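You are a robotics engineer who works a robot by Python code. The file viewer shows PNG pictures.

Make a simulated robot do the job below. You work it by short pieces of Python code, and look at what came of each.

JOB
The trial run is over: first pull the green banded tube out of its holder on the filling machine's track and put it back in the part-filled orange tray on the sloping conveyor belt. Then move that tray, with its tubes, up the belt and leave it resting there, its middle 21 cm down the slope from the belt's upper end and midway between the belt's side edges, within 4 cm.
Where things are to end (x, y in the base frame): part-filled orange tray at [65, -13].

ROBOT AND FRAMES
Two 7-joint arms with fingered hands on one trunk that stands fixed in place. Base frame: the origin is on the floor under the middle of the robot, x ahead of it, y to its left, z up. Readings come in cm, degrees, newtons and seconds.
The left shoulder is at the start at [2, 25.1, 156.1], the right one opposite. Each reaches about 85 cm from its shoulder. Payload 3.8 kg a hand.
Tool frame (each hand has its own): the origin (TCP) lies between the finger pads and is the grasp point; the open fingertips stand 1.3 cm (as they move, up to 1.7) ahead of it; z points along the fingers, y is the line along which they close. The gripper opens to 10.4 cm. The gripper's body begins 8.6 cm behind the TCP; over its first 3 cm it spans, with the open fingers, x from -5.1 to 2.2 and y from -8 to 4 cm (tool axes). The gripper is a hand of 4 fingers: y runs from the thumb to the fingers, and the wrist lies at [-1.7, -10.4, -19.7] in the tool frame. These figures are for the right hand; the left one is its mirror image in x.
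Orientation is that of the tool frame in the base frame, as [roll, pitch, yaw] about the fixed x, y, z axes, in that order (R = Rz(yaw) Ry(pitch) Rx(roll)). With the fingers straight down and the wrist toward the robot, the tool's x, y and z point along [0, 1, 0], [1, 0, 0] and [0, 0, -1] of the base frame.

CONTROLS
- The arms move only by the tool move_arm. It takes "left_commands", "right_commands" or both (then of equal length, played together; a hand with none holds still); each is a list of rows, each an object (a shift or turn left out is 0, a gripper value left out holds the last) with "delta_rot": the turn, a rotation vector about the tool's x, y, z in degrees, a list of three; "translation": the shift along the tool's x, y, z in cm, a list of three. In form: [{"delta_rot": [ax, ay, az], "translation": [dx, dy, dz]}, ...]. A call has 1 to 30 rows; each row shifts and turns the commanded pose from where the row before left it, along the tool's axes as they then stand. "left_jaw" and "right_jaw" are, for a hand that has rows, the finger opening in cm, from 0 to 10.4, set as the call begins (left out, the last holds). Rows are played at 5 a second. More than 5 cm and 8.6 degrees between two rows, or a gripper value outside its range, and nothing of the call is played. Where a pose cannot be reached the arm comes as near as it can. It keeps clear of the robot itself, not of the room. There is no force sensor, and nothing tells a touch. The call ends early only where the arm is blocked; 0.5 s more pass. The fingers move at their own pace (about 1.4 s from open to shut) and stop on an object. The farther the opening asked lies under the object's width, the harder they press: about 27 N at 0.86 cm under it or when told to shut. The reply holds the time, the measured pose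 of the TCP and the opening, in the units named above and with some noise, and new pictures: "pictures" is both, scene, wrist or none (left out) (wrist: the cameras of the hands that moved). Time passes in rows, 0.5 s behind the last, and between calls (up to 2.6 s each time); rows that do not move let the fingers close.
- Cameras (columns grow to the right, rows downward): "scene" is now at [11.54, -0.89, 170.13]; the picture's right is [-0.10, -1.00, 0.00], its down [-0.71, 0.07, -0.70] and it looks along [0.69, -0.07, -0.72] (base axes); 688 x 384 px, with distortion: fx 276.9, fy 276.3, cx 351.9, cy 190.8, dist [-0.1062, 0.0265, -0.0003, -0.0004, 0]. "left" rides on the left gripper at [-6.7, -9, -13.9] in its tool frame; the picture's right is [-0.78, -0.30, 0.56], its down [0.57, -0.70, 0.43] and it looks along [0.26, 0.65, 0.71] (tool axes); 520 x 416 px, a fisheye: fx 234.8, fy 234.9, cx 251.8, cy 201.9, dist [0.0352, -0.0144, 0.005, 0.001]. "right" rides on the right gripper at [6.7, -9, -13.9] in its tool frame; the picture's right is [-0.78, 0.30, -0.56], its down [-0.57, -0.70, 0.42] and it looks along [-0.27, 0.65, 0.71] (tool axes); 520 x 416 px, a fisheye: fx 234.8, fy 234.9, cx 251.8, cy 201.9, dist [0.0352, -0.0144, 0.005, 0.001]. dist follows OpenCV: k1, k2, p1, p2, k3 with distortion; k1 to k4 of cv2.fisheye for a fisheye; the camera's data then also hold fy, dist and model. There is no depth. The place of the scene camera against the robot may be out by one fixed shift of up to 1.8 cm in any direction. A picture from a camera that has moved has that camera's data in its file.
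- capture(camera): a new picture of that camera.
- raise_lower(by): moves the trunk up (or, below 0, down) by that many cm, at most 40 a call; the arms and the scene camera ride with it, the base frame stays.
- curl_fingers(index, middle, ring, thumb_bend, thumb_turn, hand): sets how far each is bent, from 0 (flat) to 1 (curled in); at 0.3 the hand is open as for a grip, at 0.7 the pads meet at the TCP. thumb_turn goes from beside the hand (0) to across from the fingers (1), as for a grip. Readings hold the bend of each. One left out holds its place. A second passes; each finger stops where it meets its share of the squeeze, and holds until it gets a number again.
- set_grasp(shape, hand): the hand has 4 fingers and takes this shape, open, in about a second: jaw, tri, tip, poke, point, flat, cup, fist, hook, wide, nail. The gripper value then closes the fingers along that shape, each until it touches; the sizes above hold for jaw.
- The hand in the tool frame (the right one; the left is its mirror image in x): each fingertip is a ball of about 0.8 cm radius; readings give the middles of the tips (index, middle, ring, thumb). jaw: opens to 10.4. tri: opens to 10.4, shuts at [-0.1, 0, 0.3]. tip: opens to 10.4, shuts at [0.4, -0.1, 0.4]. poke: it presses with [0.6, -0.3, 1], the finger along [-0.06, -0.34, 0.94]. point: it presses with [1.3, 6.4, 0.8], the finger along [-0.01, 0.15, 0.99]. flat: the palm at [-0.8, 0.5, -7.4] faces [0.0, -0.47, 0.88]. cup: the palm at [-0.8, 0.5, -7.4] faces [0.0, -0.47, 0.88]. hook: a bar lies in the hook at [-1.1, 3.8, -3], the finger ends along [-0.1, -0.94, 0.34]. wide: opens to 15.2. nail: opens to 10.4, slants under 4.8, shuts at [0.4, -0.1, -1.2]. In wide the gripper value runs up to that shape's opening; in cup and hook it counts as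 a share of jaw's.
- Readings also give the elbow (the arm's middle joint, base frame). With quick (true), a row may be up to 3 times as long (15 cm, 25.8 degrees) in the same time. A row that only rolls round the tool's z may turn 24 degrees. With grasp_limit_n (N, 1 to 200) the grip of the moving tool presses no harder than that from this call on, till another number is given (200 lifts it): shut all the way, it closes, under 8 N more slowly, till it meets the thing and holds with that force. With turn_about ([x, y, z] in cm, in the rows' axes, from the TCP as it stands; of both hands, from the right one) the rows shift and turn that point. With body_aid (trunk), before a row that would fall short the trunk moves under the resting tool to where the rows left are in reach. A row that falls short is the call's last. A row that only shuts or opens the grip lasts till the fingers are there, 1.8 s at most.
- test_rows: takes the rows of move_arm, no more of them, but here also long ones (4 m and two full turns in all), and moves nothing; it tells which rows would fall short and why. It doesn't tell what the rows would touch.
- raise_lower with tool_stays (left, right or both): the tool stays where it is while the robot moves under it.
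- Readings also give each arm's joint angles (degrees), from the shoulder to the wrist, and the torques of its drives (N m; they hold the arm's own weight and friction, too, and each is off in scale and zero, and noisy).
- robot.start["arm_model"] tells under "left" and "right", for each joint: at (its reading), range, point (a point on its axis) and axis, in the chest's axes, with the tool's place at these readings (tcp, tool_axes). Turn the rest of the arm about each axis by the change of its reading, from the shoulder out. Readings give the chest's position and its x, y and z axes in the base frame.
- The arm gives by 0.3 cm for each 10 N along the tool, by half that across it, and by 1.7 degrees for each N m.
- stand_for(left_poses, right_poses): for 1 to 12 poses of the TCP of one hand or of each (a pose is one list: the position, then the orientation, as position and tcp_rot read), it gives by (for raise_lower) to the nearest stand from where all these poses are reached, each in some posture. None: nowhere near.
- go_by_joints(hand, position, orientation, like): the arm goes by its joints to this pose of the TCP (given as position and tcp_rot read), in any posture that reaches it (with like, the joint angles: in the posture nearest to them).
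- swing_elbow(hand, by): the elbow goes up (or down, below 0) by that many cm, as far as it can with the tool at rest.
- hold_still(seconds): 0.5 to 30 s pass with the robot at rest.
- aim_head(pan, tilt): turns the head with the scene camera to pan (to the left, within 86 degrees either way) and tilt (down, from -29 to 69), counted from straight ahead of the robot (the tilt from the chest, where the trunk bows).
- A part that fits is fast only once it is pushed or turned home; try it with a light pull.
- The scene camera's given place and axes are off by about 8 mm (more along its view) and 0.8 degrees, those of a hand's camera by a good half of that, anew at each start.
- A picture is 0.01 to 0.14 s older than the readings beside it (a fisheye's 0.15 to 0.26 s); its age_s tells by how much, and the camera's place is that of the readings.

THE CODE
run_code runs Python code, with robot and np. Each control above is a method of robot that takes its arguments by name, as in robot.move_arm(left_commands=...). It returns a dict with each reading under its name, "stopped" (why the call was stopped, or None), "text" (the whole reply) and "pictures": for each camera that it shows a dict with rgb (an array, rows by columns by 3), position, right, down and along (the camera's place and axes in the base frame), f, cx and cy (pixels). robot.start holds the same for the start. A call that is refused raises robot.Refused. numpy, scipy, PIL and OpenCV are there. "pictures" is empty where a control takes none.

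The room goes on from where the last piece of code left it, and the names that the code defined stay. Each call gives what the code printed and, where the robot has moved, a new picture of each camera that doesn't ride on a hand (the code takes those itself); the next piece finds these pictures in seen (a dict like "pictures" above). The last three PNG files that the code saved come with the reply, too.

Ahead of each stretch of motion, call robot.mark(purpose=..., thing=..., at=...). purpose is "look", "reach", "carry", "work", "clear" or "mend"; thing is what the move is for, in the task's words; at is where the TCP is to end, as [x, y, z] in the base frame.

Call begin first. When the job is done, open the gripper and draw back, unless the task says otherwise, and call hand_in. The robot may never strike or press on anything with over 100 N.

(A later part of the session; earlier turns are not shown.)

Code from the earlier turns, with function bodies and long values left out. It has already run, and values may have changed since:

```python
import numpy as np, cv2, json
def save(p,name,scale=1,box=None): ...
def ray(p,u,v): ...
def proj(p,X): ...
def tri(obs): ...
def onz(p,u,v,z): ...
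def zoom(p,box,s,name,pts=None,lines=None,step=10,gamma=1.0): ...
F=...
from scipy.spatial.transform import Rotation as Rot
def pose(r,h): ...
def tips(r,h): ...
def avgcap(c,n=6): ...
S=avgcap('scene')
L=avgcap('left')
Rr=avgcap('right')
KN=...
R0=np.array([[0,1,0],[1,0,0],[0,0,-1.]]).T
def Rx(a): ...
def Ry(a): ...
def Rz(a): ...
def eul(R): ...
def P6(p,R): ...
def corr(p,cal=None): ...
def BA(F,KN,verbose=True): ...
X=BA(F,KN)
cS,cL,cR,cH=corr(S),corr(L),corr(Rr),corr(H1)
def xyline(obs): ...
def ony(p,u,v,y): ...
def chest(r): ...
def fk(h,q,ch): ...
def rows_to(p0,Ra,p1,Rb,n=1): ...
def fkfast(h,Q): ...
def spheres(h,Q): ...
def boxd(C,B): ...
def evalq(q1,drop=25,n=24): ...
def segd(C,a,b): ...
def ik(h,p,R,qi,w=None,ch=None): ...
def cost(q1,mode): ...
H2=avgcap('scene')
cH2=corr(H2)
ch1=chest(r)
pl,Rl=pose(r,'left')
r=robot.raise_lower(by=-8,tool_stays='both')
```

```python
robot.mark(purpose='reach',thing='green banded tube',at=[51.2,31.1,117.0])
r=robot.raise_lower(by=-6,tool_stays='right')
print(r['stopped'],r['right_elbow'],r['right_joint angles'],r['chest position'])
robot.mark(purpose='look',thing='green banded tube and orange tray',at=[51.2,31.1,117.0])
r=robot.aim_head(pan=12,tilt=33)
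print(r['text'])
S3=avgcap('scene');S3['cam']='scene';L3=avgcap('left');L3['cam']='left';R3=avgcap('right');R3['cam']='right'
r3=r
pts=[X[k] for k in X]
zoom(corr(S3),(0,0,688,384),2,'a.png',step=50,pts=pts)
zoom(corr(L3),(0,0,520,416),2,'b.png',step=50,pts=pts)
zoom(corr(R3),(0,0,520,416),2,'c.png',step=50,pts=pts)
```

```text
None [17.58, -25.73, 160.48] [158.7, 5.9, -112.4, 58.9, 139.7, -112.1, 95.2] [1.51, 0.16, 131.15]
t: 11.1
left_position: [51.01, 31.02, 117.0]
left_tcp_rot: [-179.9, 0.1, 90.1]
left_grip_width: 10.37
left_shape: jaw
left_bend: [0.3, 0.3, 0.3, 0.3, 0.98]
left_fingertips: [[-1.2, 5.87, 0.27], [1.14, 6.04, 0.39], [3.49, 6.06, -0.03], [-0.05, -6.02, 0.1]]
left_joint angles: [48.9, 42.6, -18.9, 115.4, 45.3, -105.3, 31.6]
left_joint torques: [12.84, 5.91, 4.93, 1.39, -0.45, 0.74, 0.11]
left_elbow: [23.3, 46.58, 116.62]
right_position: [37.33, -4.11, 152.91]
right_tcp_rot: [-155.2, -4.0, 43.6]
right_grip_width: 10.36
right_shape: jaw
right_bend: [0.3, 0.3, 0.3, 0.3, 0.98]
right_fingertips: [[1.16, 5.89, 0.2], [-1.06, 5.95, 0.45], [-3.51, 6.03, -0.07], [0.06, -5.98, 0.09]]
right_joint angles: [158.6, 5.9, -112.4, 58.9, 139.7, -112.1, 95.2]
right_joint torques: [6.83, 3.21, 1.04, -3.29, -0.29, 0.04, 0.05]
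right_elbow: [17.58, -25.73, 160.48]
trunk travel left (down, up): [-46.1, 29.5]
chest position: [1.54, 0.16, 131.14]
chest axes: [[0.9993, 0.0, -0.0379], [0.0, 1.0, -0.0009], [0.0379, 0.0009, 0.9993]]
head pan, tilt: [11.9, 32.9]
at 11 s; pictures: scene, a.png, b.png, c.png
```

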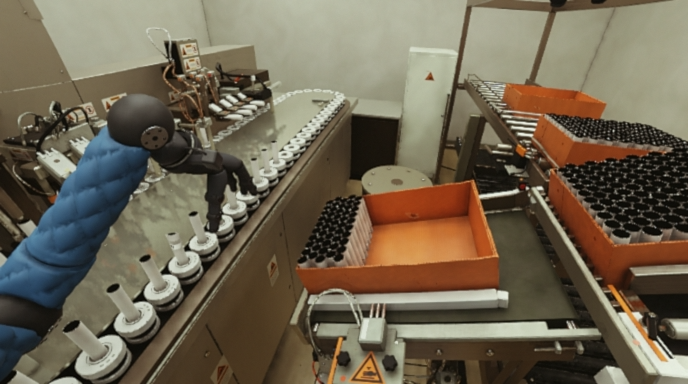

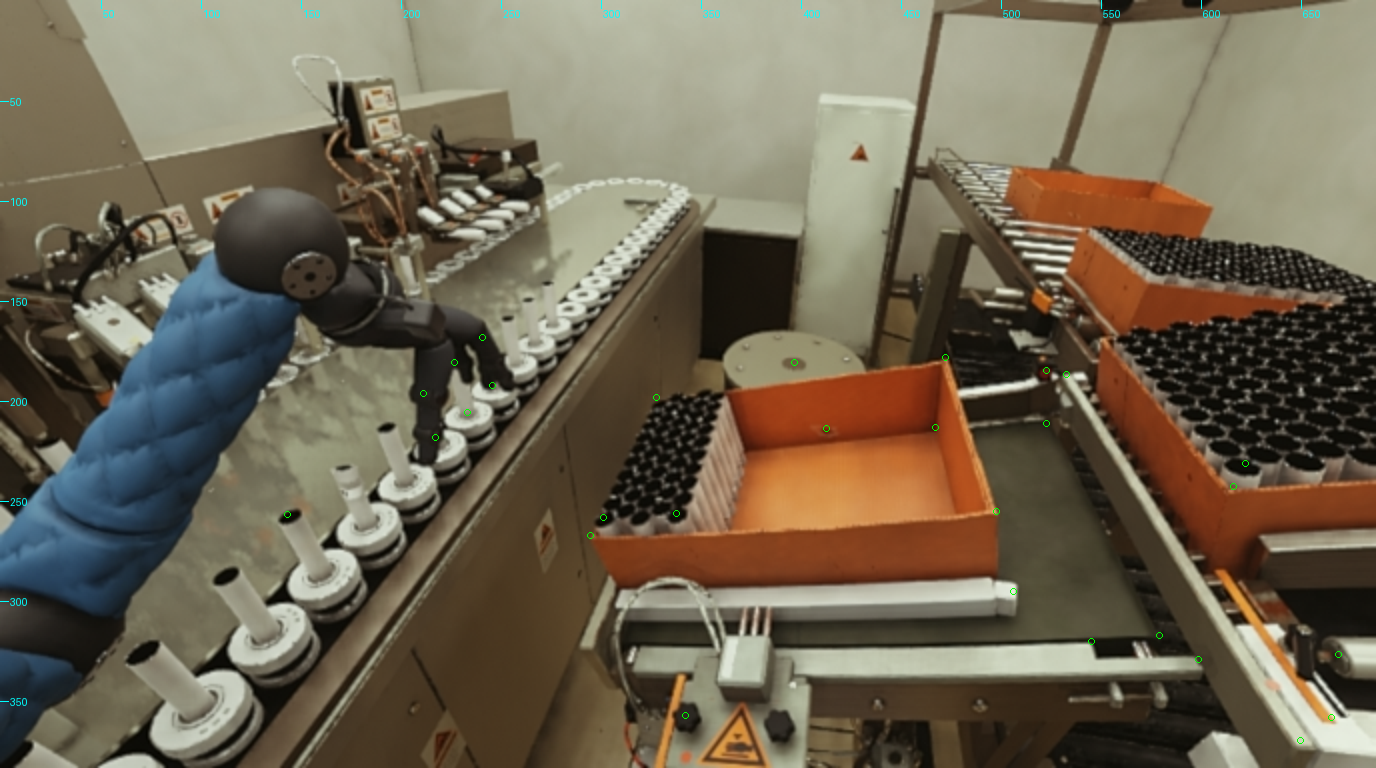

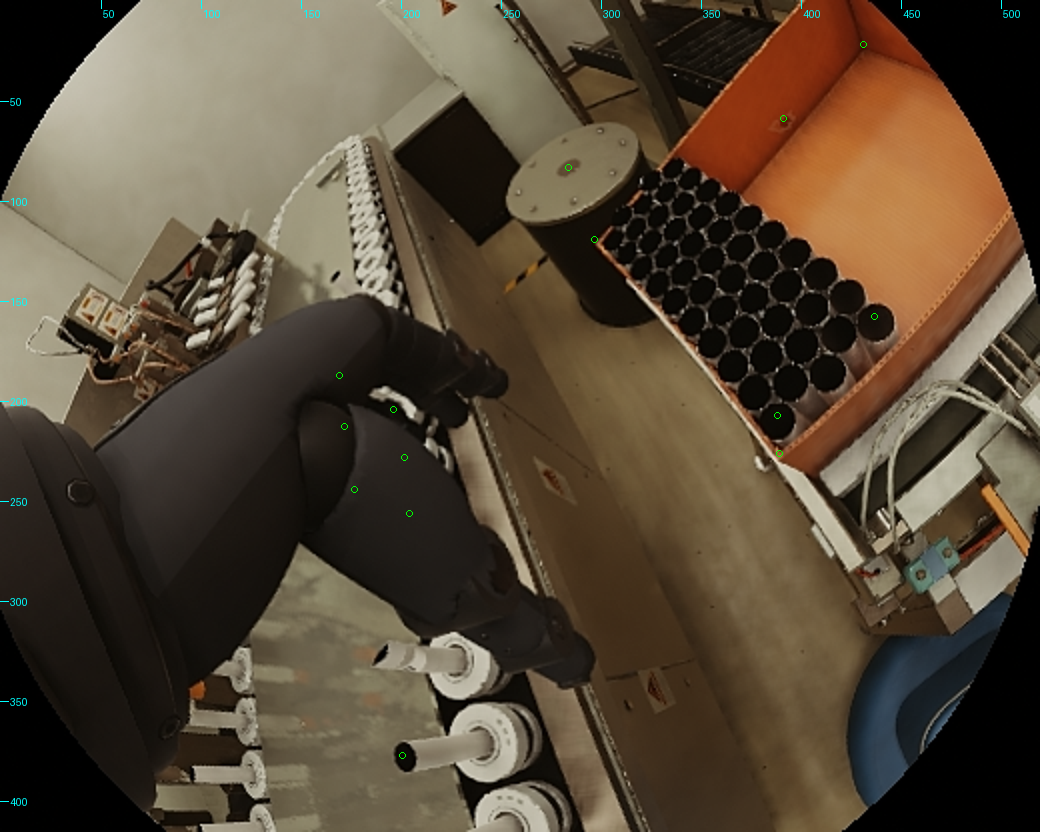

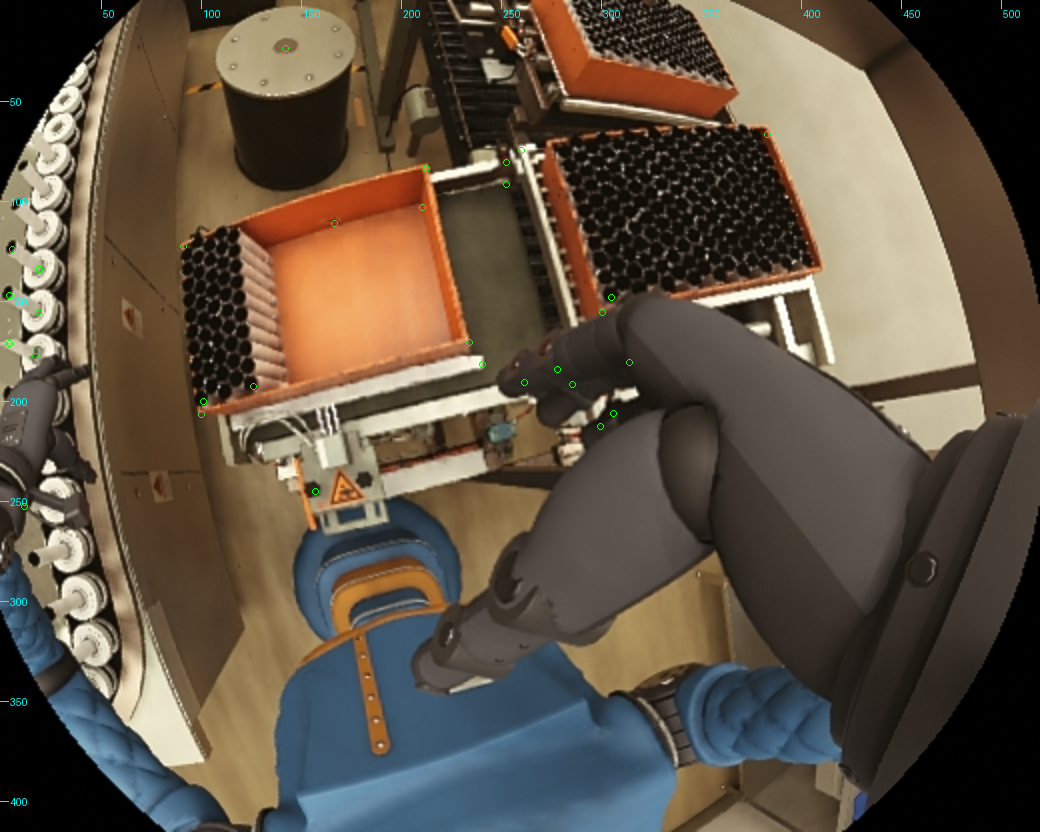

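```python
zoom(L3,(285,10,520,260),5,'a.png',gamma=0.8)
zoom(S3,(270,165,610,380),4,'b.png',gamma=0.8)
zoom(R3,(0,65,290,270),5,'c.png',gamma=0.8)
```

```text
at 11 s; pictures: a.png, b.png, c.png
```

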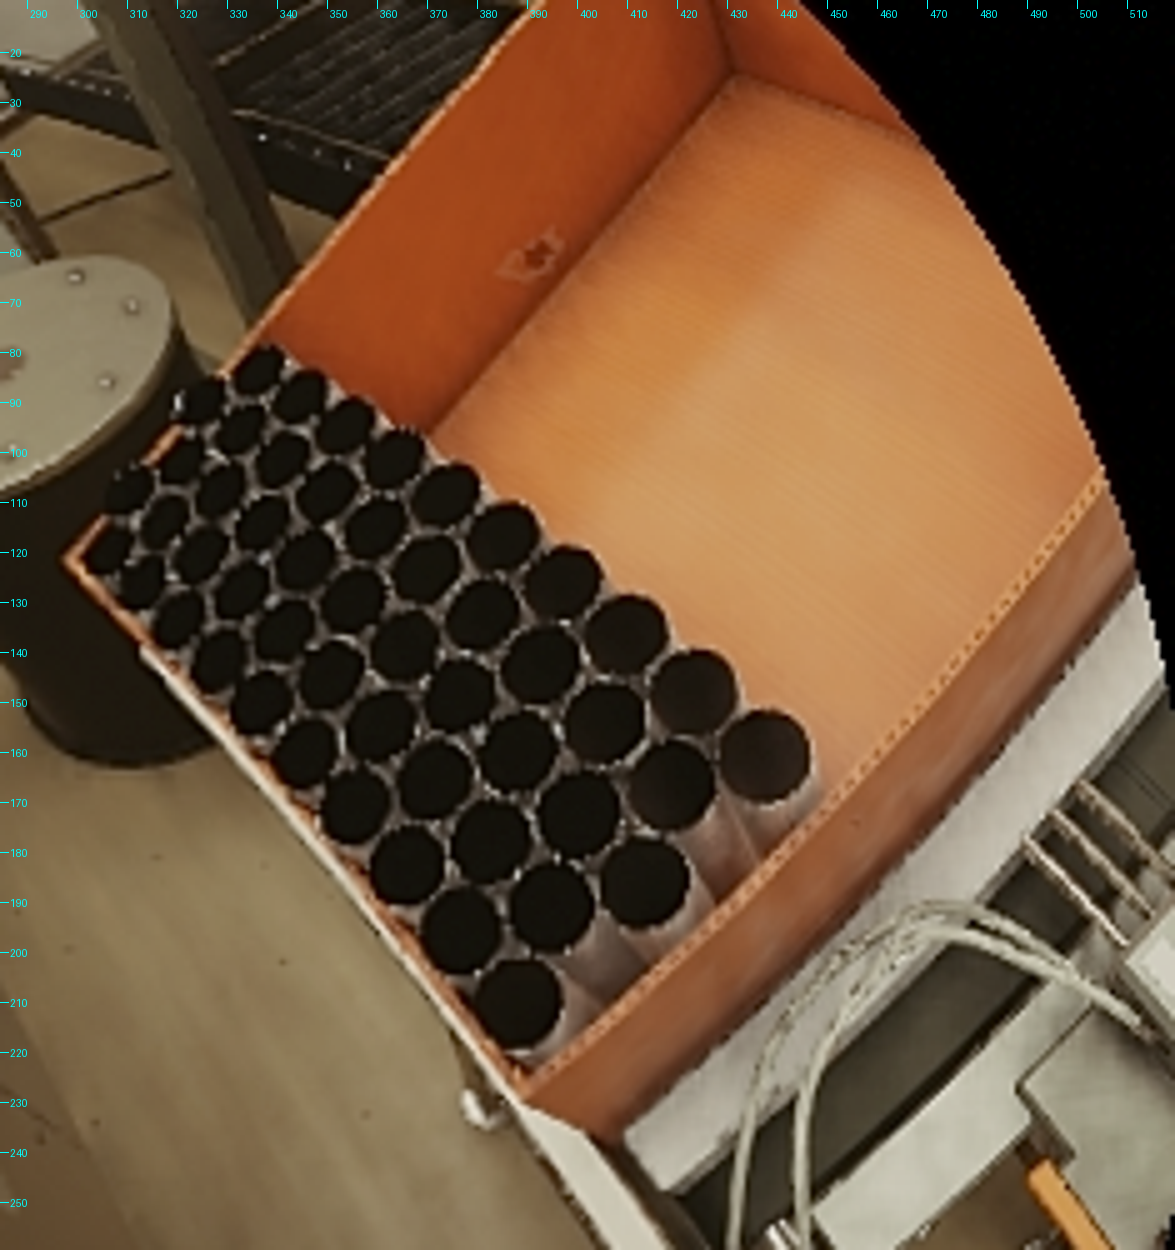

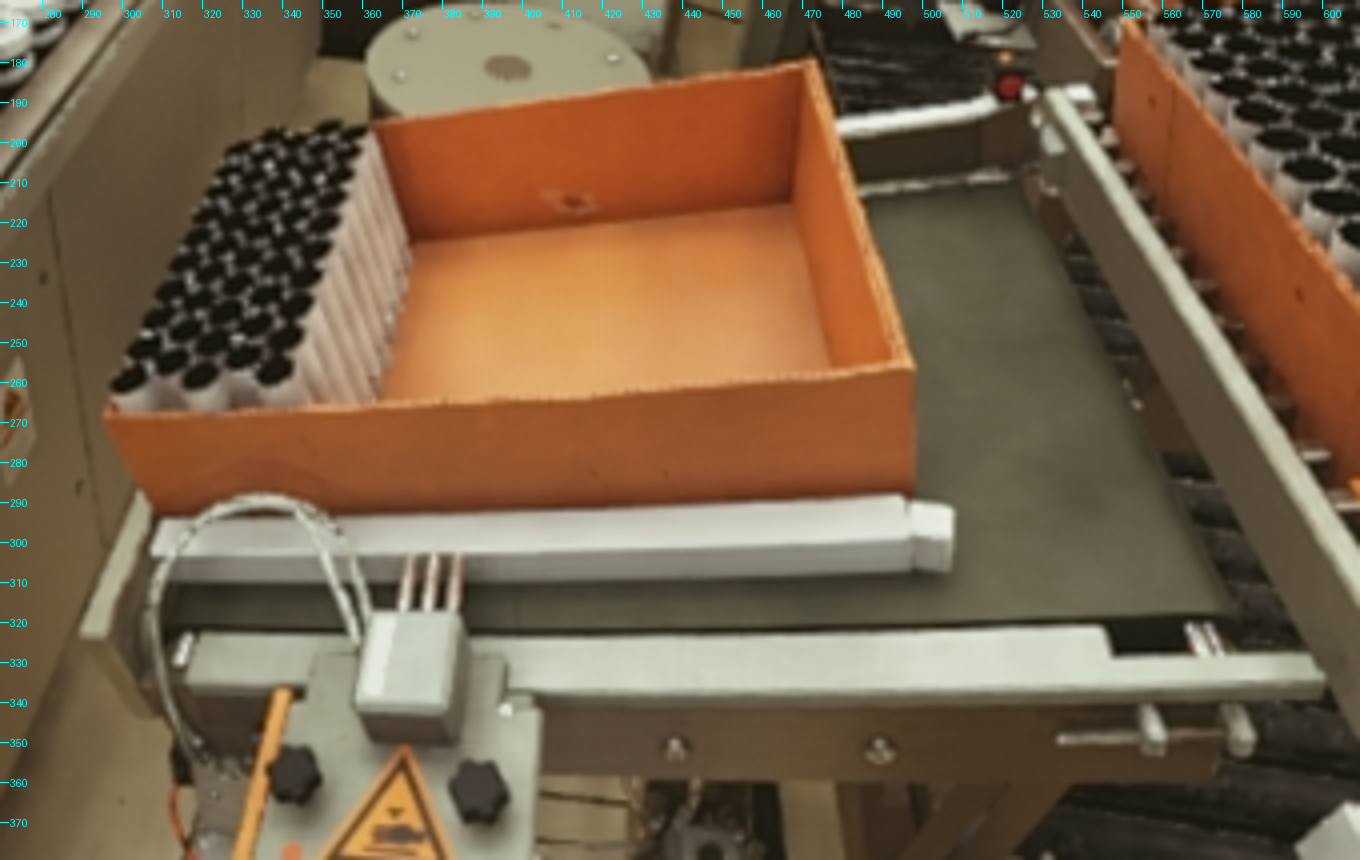

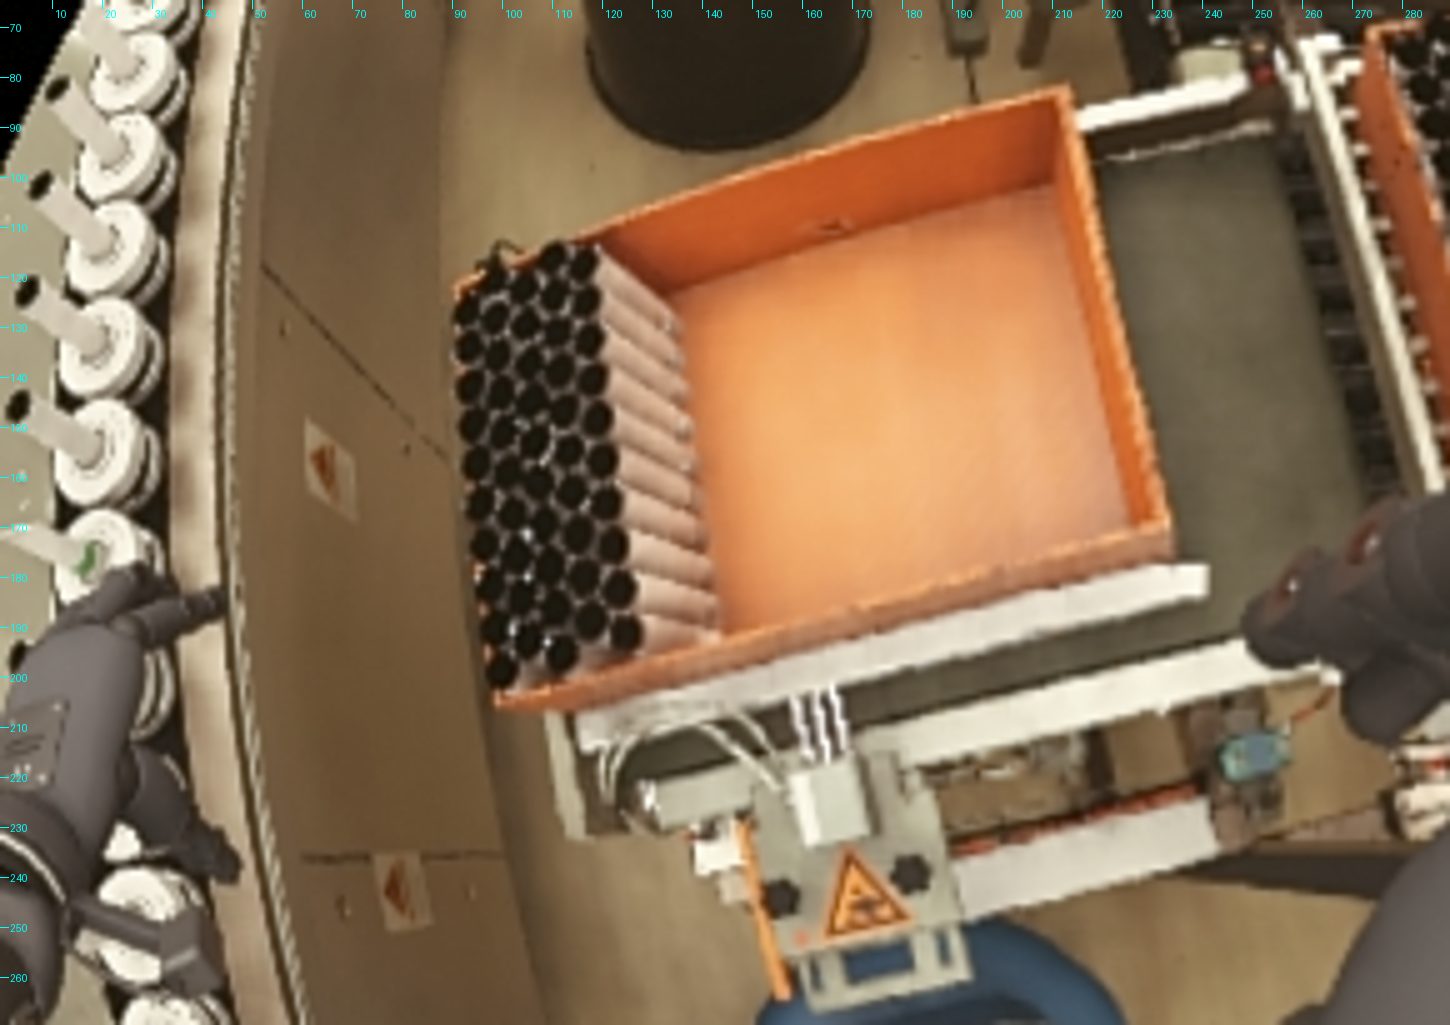

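```python
def add(k,*o): F.setdefault(k,[]).extend(o)
add('tray near-low top',(L3,389,227.5),(S3,295.5,267.7),(R3,98.5,205))
add('tray far-low top',(L3,297,121.2),(R3,90,122))
add('tray far-up top',(S3,472.3,179.3),(R3,213.3,82))
add('tray near-up top',(S3,497.8,256.2),(R3,233.3,168.8))
add('tray far-up floor',(L3,431.5,24.5),(S3,467,215.7),(R3,210.5,101.7))
add('mark',(L3,391.8,60.8),(S3,412.8,214.7),(R3,166.3,110))
add('tube r5 near',(L3,437.3,160.6),(S3,338,257),(R3,124.6,191.3))
add('tube r1 near',(L3,388,210.2),(S3,301.6,259.4),(R3,99.8,198.4))
add('knob',(S3,343,357.7),(R3,155.6,244.4))
add('red',(S3,522,186),(R3,252,79))
add('belt near up',(S3,578,317.5)); add('frame end',(S3,599,331.5)); add('frame notch',(S3,545.3,321))
add('green',(R3,17,176.3)); add('t+1',(R3,3.2,146)); add('t+2',(R3,5,122.6)); add('h+1',(R3,18,155)); add('h+2',(R3,18.5,134))
add('drum',(S3,396.5,181.3),(L3,284,82.5),(R3,142.7,23))
add('t-3',(S3,144.8,257.7),(L3,202.7,378.2))
add('r5 0',(L3,336.3,83.7),(L,359.5,143.5),(R3,116.2,117.2),(Rr,111.3,155.8))
add('r5 3',(L3,363.3,101.5),(L,381,163.3),(R3,118,140.2),(Rr,91.7,175.7))
add('r5 4',(L3,373.7,108.6),(L,388.2,171.3),(R3,119,148.2),(Rr,84.4,182.8))
add('r5 5',(L3,385,116.8),(L,395.5,179.3),(R3,120,156.6),(Rr,77.8,190.6))
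add('r5 6',(L3,397,125.9),(L,403,187.6),(R3,121,165),(Rr,70.6,198.6))
add('stop corner',(L,416,294.5),(R3,113,232),(S3,289.5,323.5))
KN+= [(S3,tips(r3,'left')[3],212.5,225.5,1.5),(R3,tips(r3,'left')[3],44.5,237.5,1.5),(R3,tips(r3,'left')[0],42.5,184.7,1.5)]
X=BA(F,KN)
```

```text
{'scene': array([-0.03, -0.25,  0.27,  0.28,  0.82, -0.83]), 'left': array([-0.29, -0.27,  0.41, -0.19,  0.21,  0.11]), 'right': array([ 0.43, -0.24,  0.75, -0.43,  0.33,  0.19]), 'shift': array([ 0.49, -1.25, -0.12])}
tray near-low top [ 51.7  20.1 102.2] [0.2, 0.3, 0.6, 0.1, 0.2, 0.5]
tray far-low top [ 77.8  20.4 102.2] [0.6, 0.4, 0.5, 0.3, 0.5]
tray far-up top [ 77.7 -16.8 114.2] [0.7, 0.4, 0.2, 2.4, 0.3, 1.1]
tray near-up top [ 51.8 -17.2 113.9] [0.6, 0.4, 0.3, 0.4]
tray far-up floor [ 77.5 -18.1 103.4] [0.7, 0.7, 0.1, 0.3, 0.3, 0.4]
mark [ 77.7  -4.  100.9] [0.3, 0.2, 0.2, 0.4, 0.4, 0.6]
tube r5 near [ 53.2  11.2 106.1] [0.3, 0.7, 0.5, 0.3, 0.3, 0.3]
tube r1 near [ 53.2  19.1 103.5] [0.1, 0.7, 0.2, 0.4, 0.3, 0.5]
knob [37.5  6.5 98. ] [0.3, 0.0, 0.1, 0.2, 0.5]
red [ 78.7 -29.5 113.5] [0.2, 0.2, 0.4, 0.5, 0.1, 0.2]
rail end [ 49.7 -20.7 106.3] [0.4, 0.3]
belt near up [ 46.8 -32.1 106.9] [0.4, 0.4, 0.1]
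belt far up [ 79.9 -32.9 105.1] [0.2, 0.1]
frame end [ 43.9 -33.5 108. ] [0.8, 0.5, 0.7]
frame notch [ 45.9 -26.6 106. ] [0.1, 0.3, 0.2]
green [69.  52.1 95.9] [0.4, 0.1, 0.6]
green top [ 69.5  52.3 103.4] [0.4, 0.4]
t+1 [ 77.2  52.  104.2] [0.2, 0.2, 0.2]
t+2 [ 85.3  51.9 104.2] [0.2, 0.2, 0.1]
h+1 [77.1 52.1 94.8] [0.1, 0.4, 0.3]
h+2 [85.3 52.1 94.9] [0.1, 0.4, 0.6]
t-3 [ 44.5  51.9 104.3] [0.3, 0.5, 0.3, 0.5]
drum [174.1   2.1  54.9] [0.4, 0.6, 0.5, 0.2, 0.2, 0.3, 0.5]
full near-low top [ 51.6 -33.9 119.8] [0.9, 0.1, 0.6]
full tube [ 53.1 -35.  121.1] [0.2, 0.5, 0.3]
bar far [ 82.6 -34.1 111.3] [0.5, 0.6, 1.5]
bar near [ 37.  -34.5 111. ] [1.2, 0.9]
orange lever [ 38.4 -36.4 112.1] [0.1, 0.1]
rod [ 45.3 -43.3 109.8] [0.3, 0.3]
frame far top [269.2 -34.7 166.1] [0.2, 0.2]
sensor bl [ 67.9 -11.4 157.7] [0.2, 0.1]
full far-up [ 75.4 -68.3 132.5] [0.1, 0.0]
r5 0 [ 75.3  11.2 105.9] [0.2, 0.2, 0.1, 0.1]
r5 3 [ 67.9  11.1 106. ] [0.4, 0.7, 0.4, 0.1]
r5 4 [ 65.4  11.2 106. ] [0.3, 0.4, 0.3, 0.2]
r5 5 [ 63.   11.1 106. ] [0.2, 0.3, 0.1, 0.1]
r5 6 [ 60.5  11.1 106. ] [0.3, 0.7, 0.1, 0.1]
stop corner [44.  19.4 93.7] [0.3, 0.5, 0.2]
[array([-0.3,  0.1]), array([-0.4, -0. ]), array([-0.4, -0.3]), array([ 0.2, -1.2]), array([-1.3, -1.4]), array([ 0.3, -0.3]), array([0.4, 0.7]), array([0.8, 0.4]), array([1.3, 1.3]), array([ 0.1, -0.1]), array([-0.2,  0.2])]
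at 11 s; pictures: none, as the robot has not moved
```

```python
from scipy.spatial.transform import Slerp
def path_rows(p0,Ra,wps,n,ease=True,smooth=0):
    """wps: list of (p,R); n rows along the polyline, eased, corners optionally rounded"""
    Ps=np.array([p0]+[w[0] for w in wps],float); Rs=Rot.from_matrix([Ra]+[w[1] for w in wps])
    seg=[max(np.linalg.norm(Ps[i+1]-Ps[i]),np.degrees((Rs[i].inv()*Rs[i+1]).magnitude())*0.55,1e-3) for i in range(len(wps))]
    s=np.r_[0,np.cumsum(seg)]; N=400; u=np.linspace(0,s[-1],N)
    D=np.stack([np.interp(u,s,Ps[:,k]) for k in range(3)],1)
    if smooth:
        w=max(1,int(smooth/s[-1]*N)); E=np.r_[2*D[0]-D[w:0:-1],D,2*D[-1]-D[-2:-w-2:-1]]
        D=np.stack([np.convolve(E[:,k],np.ones(2*w+1)/(2*w+1),'valid') for k in range(3)],1)
    v=np.ones(n)
    if ease and n>=4:
        v=np.minimum(1,np.minimum(np.arange(1,n+1)/2.5,np.arange(n,0,-1)/3.))
    t=np.cumsum(v)/v.sum()*s[-1]; t[-1]=s[-1]; sl=Slerp(s,Rs)
    rows=[];p=Ps[0];R=Ra;tr=[]
    for ti in t:
        pn=np.array([np.interp(ti,u,D[:,k]) for k in range(3)]); Rn=sl(min(ti,s[-1])).as_matrix()
        rows.append({'translation':[float(x) for x in R.T@(pn-p)],'delta_rot':[float(x) for x in Rot.from_matrix(R.T@Rn).as_rotvec(degrees=True)]}); p,R=pn,Rn; tr.append(pn)
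    return rows,np.array(tr)
def show(r,h='left'):
    print(r['stopped'],r['t'],r[h+'_position'],r[h+'_tcp_rot'],'w',r[h+'_grip_width'],'tips',r[h+'_fingertips'],'bend',r[h+'_bend'],'\n q',r[h+'_joint angles'],'tq',r[h+'_joint torques'],'el',r[h+'_elbow'],'rel',r['right_elbow'],'chest',r['chest position'])
Rg=Ry(-3)@Rx(20)@R0
pl,Rl=pose(r,'left')
pre=np.array([69.0,52.0,110.0])
rows,tr=path_rows(pl,Rl,[(pre,Rg)],10)
print(robot.test_rows(left_commands=rows+rows_to(pre,Rg,[69.1,52.1,100.3],Rg,2))['text'])
```

```text
every row is in reach
left fingertips at the last pose, as now bent (base frame): [[75.0, 51.0, 100.1], [75.1, 53.2, 100.8], [75.1, 55.3, 102.0], [63.1, 52.1, 100.0]]
at 11 s; pictures: scene
```

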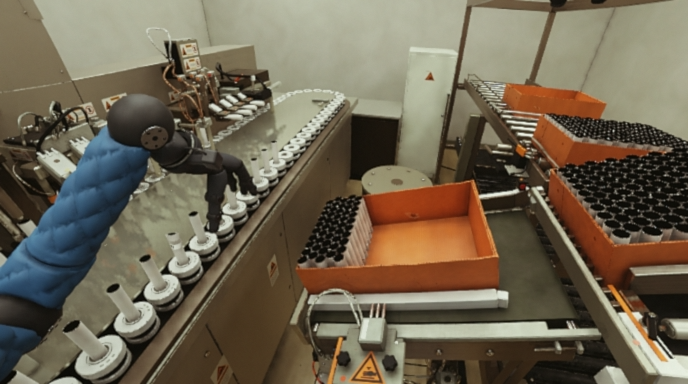

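```python
robot.mark(purpose='reach',thing='green banded tube',at=[69.0,52.0,110.0])
r=robot.set_grasp(shape='tri',hand='left'); show(r)
pl,Rl=pose(r,'left')
rows,tr=path_rows(pl,Rl,[(pre,Rg)],10)
r=robot.move_arm(left_commands=rows,left_jaw=4.2); show(r)
L4=avgcap('left');L4['cam']='left';S4=avgcap('scene');S4['cam']='scene'; R4=avgcap('right');R4['cam']='right'; r4=r
pts=[X[k] for k in ['green','green top','t+1','t+2','h+1','h+2']]+list(tips(r,'left'))
zoom(corr(L4),(0,0,520,416),2,'a.png',step=50,pts=pts)
zoom(corr(S4),(160,110,310,260),6,'b.png',pts=pts,gamma=0.8)
zoom(corr(L4),(200,150,380,380),5,'c.png',gamma=0.7)
```

```text
None 12.0 [51.01, 31.02, 117.0] [-179.9, 0.1, 90.1] w 10.35 tips [[-1.2, 5.87, 0.27], [1.14, 6.04, 0.39], [3.06, -0.7, -4.98], [-0.05, -6.02, 0.1]] bend [0.3, 0.3, 0.93, 0.3, 0.98] 
 q [48.9, 42.6, -18.9, 115.4, 45.3, -105.3, 31.6] tq [13.28, 5.78, 4.94, 1.9, -0.43, 0.66, 0.11] el [23.3, 46.58, 116.62] rel [17.58, -25.73, 160.48] chest [1.53, 0.16, 131.14]
None 15.2 [69.04, 51.86, 110.19] [176.6, -19.8, 91.3] w 4.03 tips [[-0.91, 2.94, 0.37], [1.08, 2.87, 0.38], [3.06, -0.6, -5.48], [0.05, -2.93, 0.37]] bend [0.54, 0.54, 0.95, 0.54, 1.0] 
 q [66.3, 37.5, -31.3, 53.6, 30.7, -66.2, -7.1] tq [17.58, 5.56, 3.77, 3.27, -0.35, 0.77, 0.11] el [28.16, 43.71, 121.7] rel [17.43, -25.6, 160.33] chest [1.74, 0.18, 130.94]
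at 15 s; pictures: scene, a.png, b.png, c.png
```

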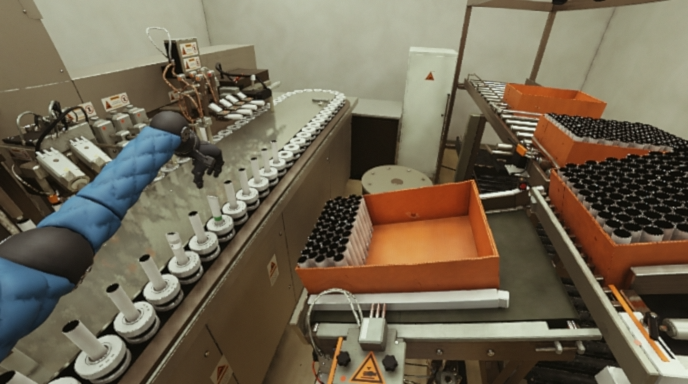

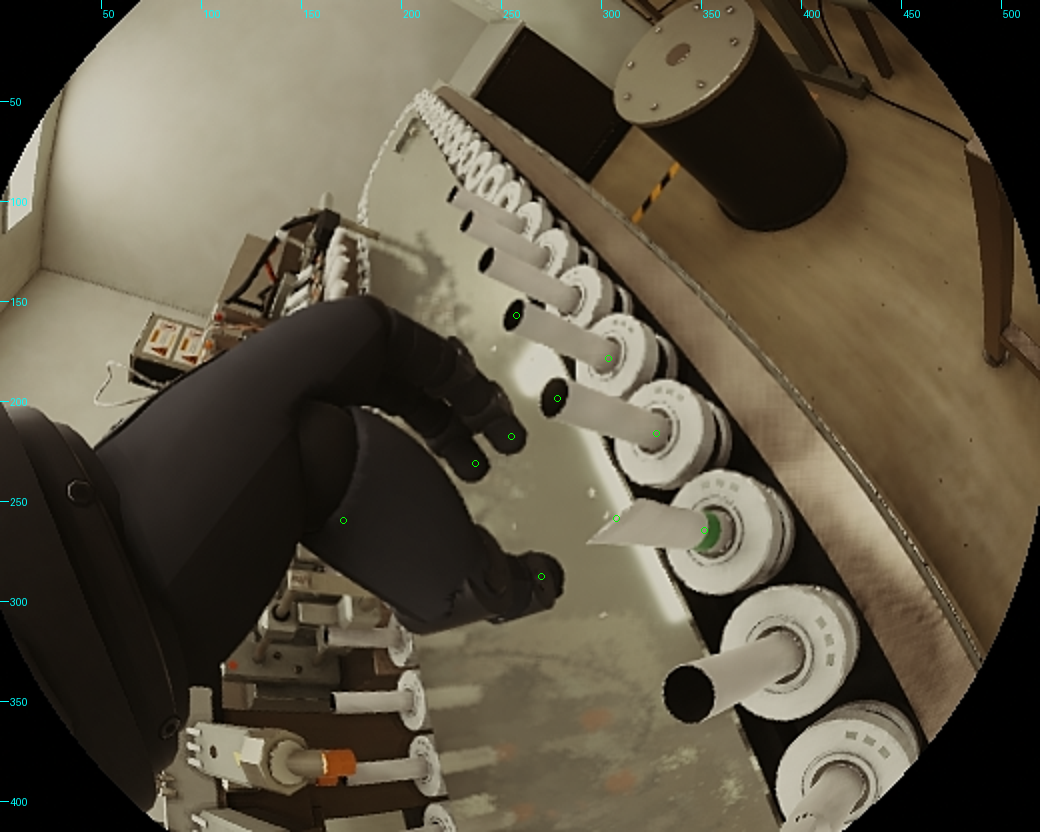

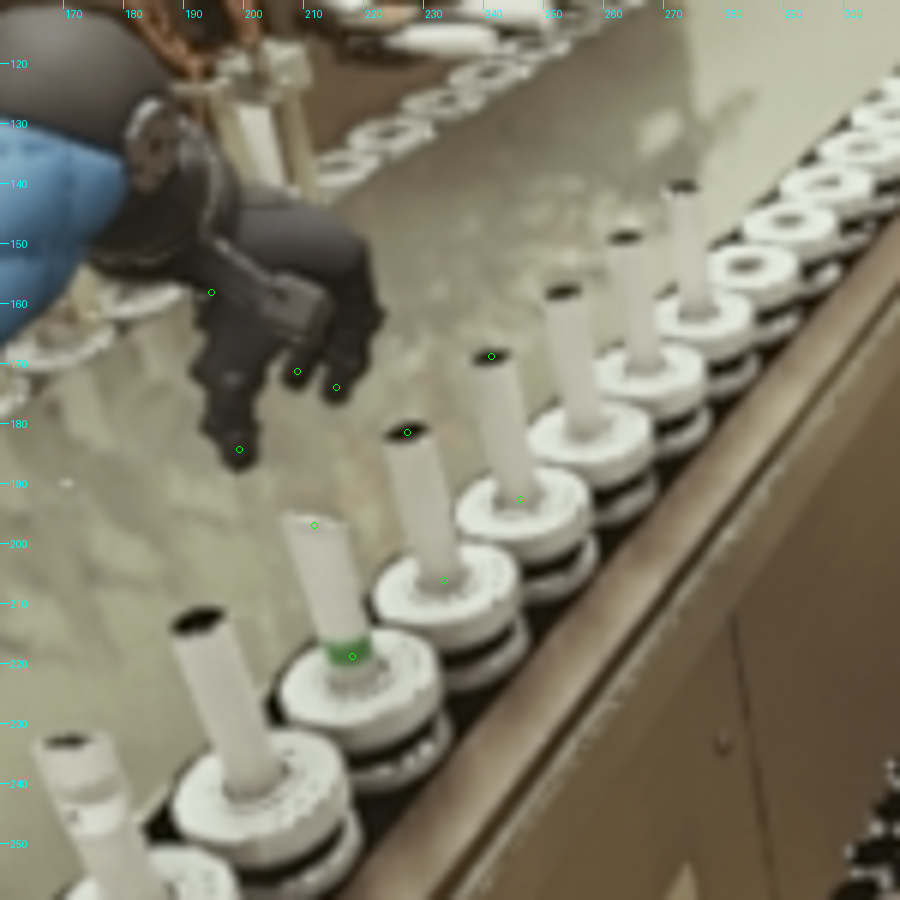

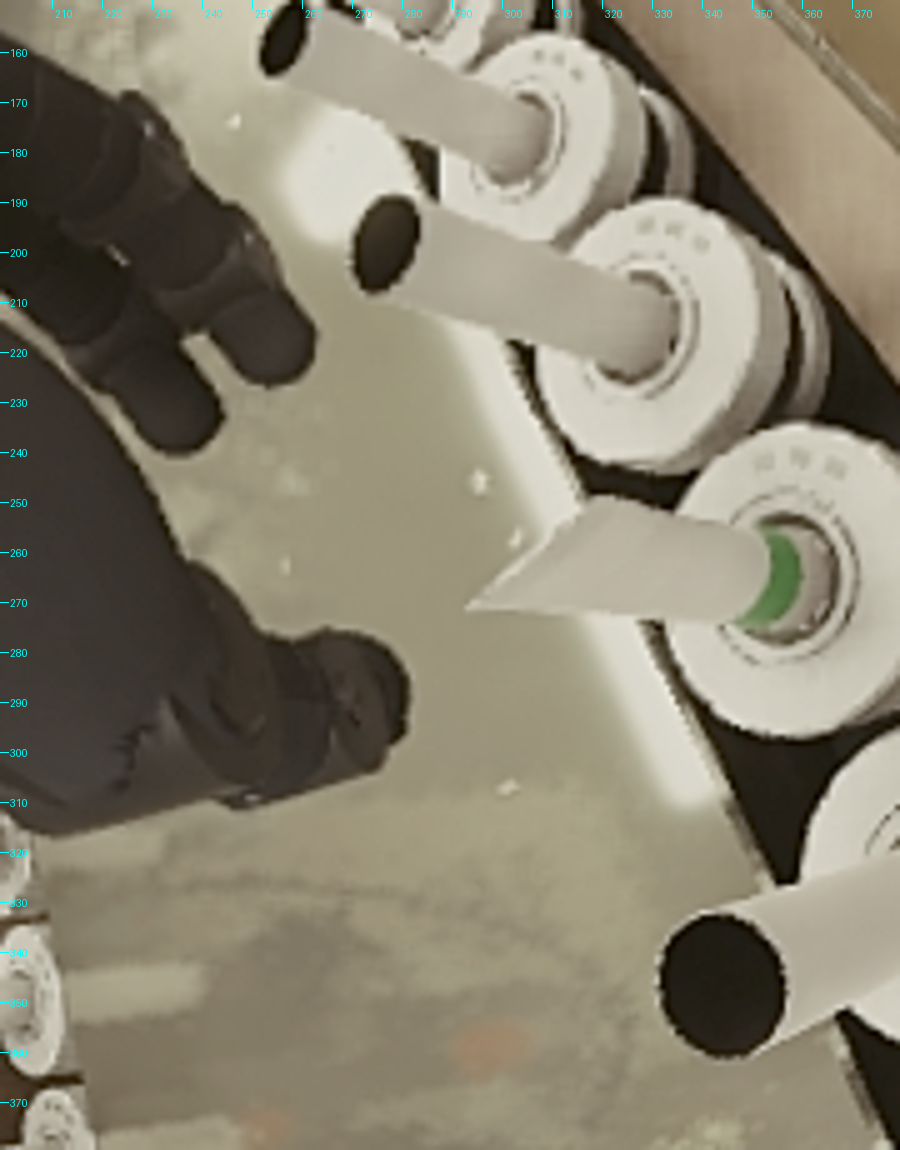

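```python
F.pop('green top'); F.pop('green')
add('seam L',(L4,292.7,271),(S4,206,195.2),(S,151.3,219.8))
add('seam R',(L4,318,249),(S4,217.3,196.3),(S,162,218.8))
add('t+1',(L4,276.8,198.3),(S4,226.8,181.5)); add('t+2',(L4,256.3,157),(S4,241.2,168.8))
add('t-1',(L4,344,346.7),(S4,192.3,212.8),(S,146.3,241))
add('hg',(L4,356.5,265),(S4,218.5,222.3),(S,169.5,237))
add('drum',(L4,339,27))
t4=tips(r4,'left')
KN+=[(L4,t4[0],253.8,218,1.2),(L4,t4[1],235.3,231.5,1.2),(L4,t4[3],269.5,287.5,2.),(S4,t4[0],215.5,174.3,.8),(S4,t4[1],208.8,171.7,.8),(S4,t4[3],199.3,184.7,.8)]
X=BA(F,KN,verbose=False)
for k in ['seam L','seam R','hg','t+1','t+2','t-1','h+1','r5 3','r5 4','tray far-up floor','tray near-low top','tray far-low top','tray far-up top','tray near-up top']: print(k,X[k].round(2),[round(float(np.linalg.norm(proj(corr(p),X[k])[0]-[u,v])),1) for p,u,v in F[k]])
print([(proj(corr(p),Xk)[0]-[u,v]).round(1) for p,Xk,u,v,s in KN])
```

```text
{'scene': array([ 0.09, -0.11,  0.3 ,  0.35,  0.78, -0.81]), 'left': array([-0.18, -0.3 ,  0.35, -0.22,  0.14,  0.05]), 'right': array([ 0.48, -0.15,  0.7 , -0.34,  0.36,  0.19]), 'shift': array([ 0.47, -1.24,  0.  ])}
seam L [ 69.    53.82 104.23] [0.2, 0.2, 0.4]
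seam R [ 68.94  50.16 104.43] [0.2, 0.8, 0.2]
hg [68.94 51.93 94.85] [0.4, 0.8, 0.5]
t+1 [ 77.05  51.88 104.39] [0.2, 0.2, 0.2, 0.2, 0.6]
t+2 [ 85.23  51.87 104.47] [0.4, 0.1, 0.2, 0.3, 0.2]
t-1 [ 60.63  51.74 104.51] [0.0, 0.1, 0.1]
h+1 [77.09 51.99 94.92] [0.1, 0.3, 0.3]
r5 3 [ 67.85  11.07 105.99] [0.4, 0.7, 0.4, 0.2]
r5 4 [ 65.34  11.11 106.09] [0.3, 0.4, 0.3, 0.3]
tray far-up floor [ 77.51 -18.18 103.39] [0.7, 0.7, 0.1, 0.3, 0.2, 0.4]
tray near-low top [ 51.66  20.05 102.3 ] [0.2, 0.3, 0.6, 0.1, 0.3, 0.6]
tray far-low top [ 77.78  20.31 102.26] [0.6, 0.4, 0.5, 0.2, 0.4]
tray far-up top [ 77.77 -16.87 114.17] [0.7, 0.4, 0.2, 2.5, 0.4, 1.1]
tray near-up top [ 51.79 -17.31 113.87] [0.6, 0.4, 0.3, 0.5]
[array([-0.3,  0.2]), array([-0.4,  0. ]), array([-0.4, -0.2]), array([ 0.1, -1.3]), array([-1.9, -1.4]), array([-0.2, -0.2]), array([-0.4,  1. ]), array([-0. ,  0.6]), array([1. , 1.4]), array([-0. , -0.3]), array([-0.2,  0.1]), array([ 0.4, -0. ]), array([0.9, 0.2]), array([-0.4,  0.3]), array([-0.,  0.]), array([0.2, 0. ]), array([ 0.1, -0.1])]
at 15 s; pictures: none, as the robot has not moved
```

```python
pl,Rl=pose(r,'left')
G=np.array([68.95,51.72,101.2]); Rg=Rz(-0.5)@Ry(-2)@Rx(20)@R0
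robot.mark(purpose='reach',thing='green banded tube',at=[float(v) for v in G])
rows,tr=path_rows(pl,Rl,[(G,Rg)],7)
r=robot.move_arm(left_commands=rows); show(r)
L5a=avgcap('left',2);L5a['cam']='left'
zoom(corr(L5a),(200,170,360,340),5,'a.png',gamma=0.7,pts=[X['seam L'],X['seam R'],X['hg'],pose(r,'left')[0]])
if r['stopped'] is None and np.linalg.norm(pose(r,'left')[0]-G)<0.5:
    Z={'translation':[0,0,0],'delta_rot':[0,0,0]}
    r=robot.move_arm(left_commands=[Z],left_jaw=0,grasp_limit_n=14); show(r)
L5=avgcap('left',3);L5['cam']='left';S5=avgcap('scene',3);S5['cam']='scene'; r5=r
zoom(corr(L5),(200,170,360,340),5,'b.png',gamma=0.7,pts=[X['seam L'],X['seam R'],X['hg']]+list(tips(r,'left')))
zoom(corr(S5),(170,150,270,250),8,'c.png',gamma=0.8)
```

```text
None 17.1 [68.99, 51.72, 101.17] [178.2, -19.9, 89.7] w 4.03 tips [[-0.91, 2.94, 0.37], [1.08, 2.87, 0.38], [3.06, -0.6, -5.48], [0.05, -2.93, 0.37]] bend [0.54, 0.54, 0.95, 0.54, 1.0] 
 q [60.5, 34.7, -31.5, 46.3, 30.0, -56.0, -8.5] tq [17.71, 6.07, 3.67, 4.29, -0.21, 0.73, 0.19] el [28.16, 42.04, 119.5] rel [17.43, -25.6, 160.33] chest [1.75, 0.17, 130.94]
None 19.0 [68.99, 51.74, 101.19] [178.2, -19.9, 89.7] w 0.82 tips [[-0.76, 1.41, 0.37], [1.08, 0.87, 0.43], [2.91, -0.68, -5.48], [0.05, -1.25, 0.33]] bend [0.66, 0.69, 0.96, 0.67, 1.0] 
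 q [60.5, 34.7, -31.5, 46.3, 30.0, -56.0, -8.5] tq [17.72, 5.54, 3.33, 4.1, -0.28, 0.75, 0.16] el [28.13, 42.23, 119.02] rel [17.56, -25.38, 160.61] chest [1.75, 0.17, 130.94]
at 19 s; pictures: scene, a.png, b.png, c.png
```

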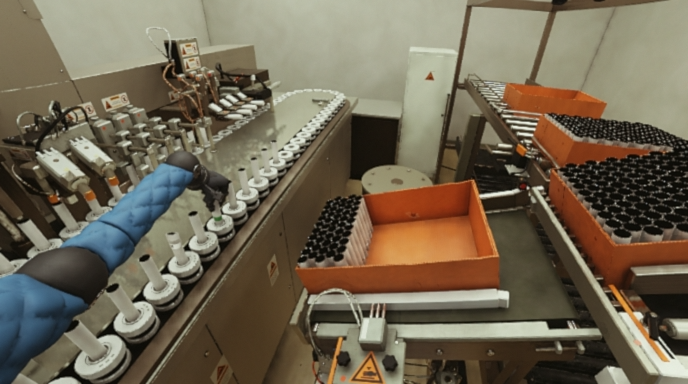

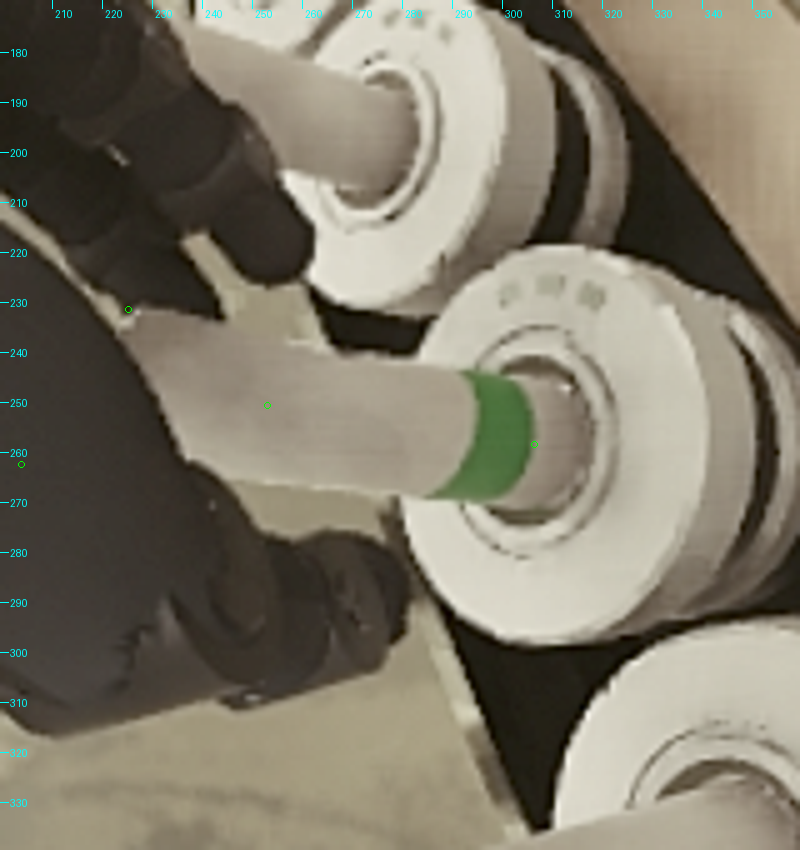

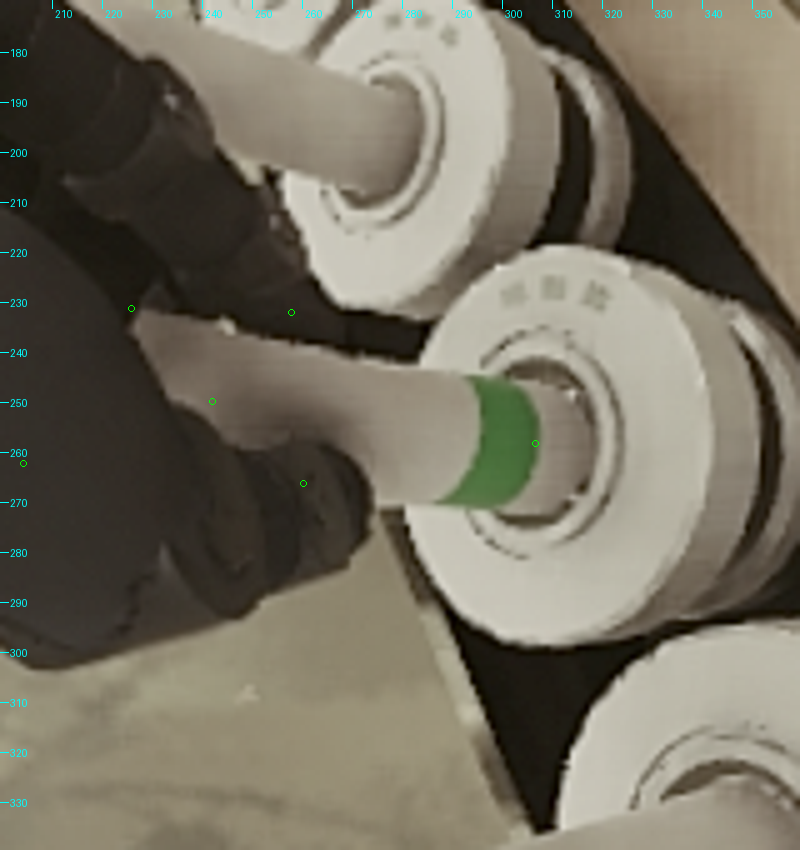

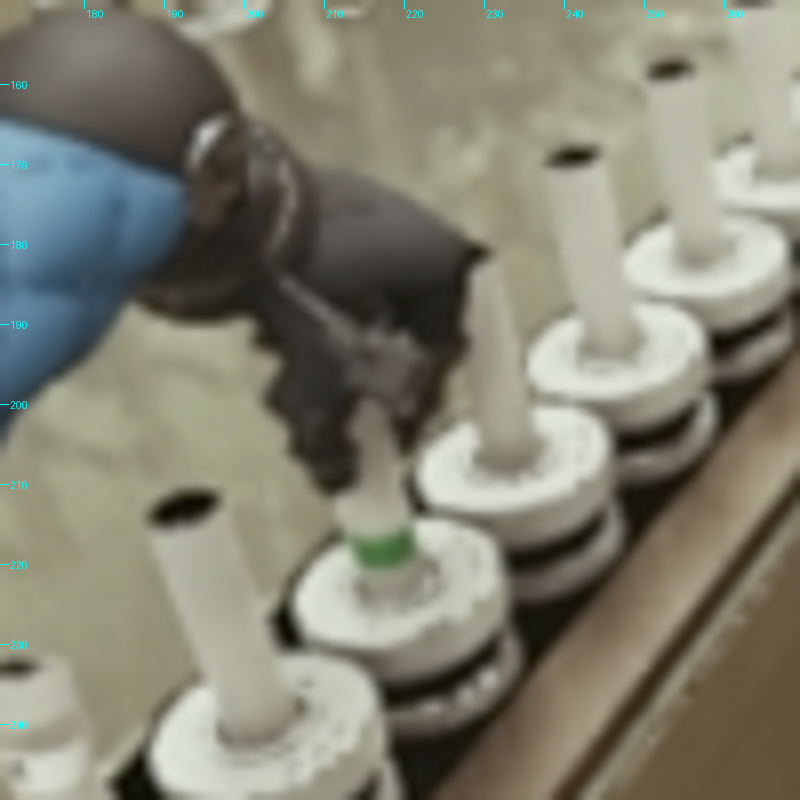

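```python
pl,Rl=pose(r,'left')
T1=pl+[0,0,6.0]
robot.mark(purpose='work',thing='green banded tube',at=[float(v) for v in T1])
rows=[];
for dz in [0.3,0.5,0.7,0.8,0.9,1.0,1.0,0.8]:
    rows.append({'translation':[float(v) for v in Rl.T@[0,0,dz]],'delta_rot':[0,0,0]})
r=robot.move_arm(left_commands=rows); show(r)
L6=avgcap('left',4);L6['cam']='left';S6=avgcap('scene',4);S6['cam']='scene'; r6=r
zoom(corr(L6),(200,170,400,340),5,'b.png',gamma=0.7,pts=[X['hg']]+list(tips(r,'left')))
zoom(corr(S6),(170,140,270,250),8,'c.png',gamma=0.8)
```

```text
None 21.1 [68.92, 51.83, 107.07] [178.2, -19.9, 89.7] w 0.65 tips [[-0.8, 1.4, 0.26], [1.08, 0.87, 0.43], [2.99, -0.45, -6.41], [0.02, -1.08, 0.29]] bend [0.66, 0.69, 1.0, 0.68, 1.0] 
 q [64.2, 36.5, -30.7, 51.5, 30.6, -64.0, -8.7] tq [17.89, 6.01, 3.82, 4.13, -0.25, 0.76, 0.14] el [28.2, 42.96, 120.55] rel [17.09, -25.56, 160.42] chest [1.75, 0.18, 130.94]
at 21 s; pictures: scene, b.png, c.png
```

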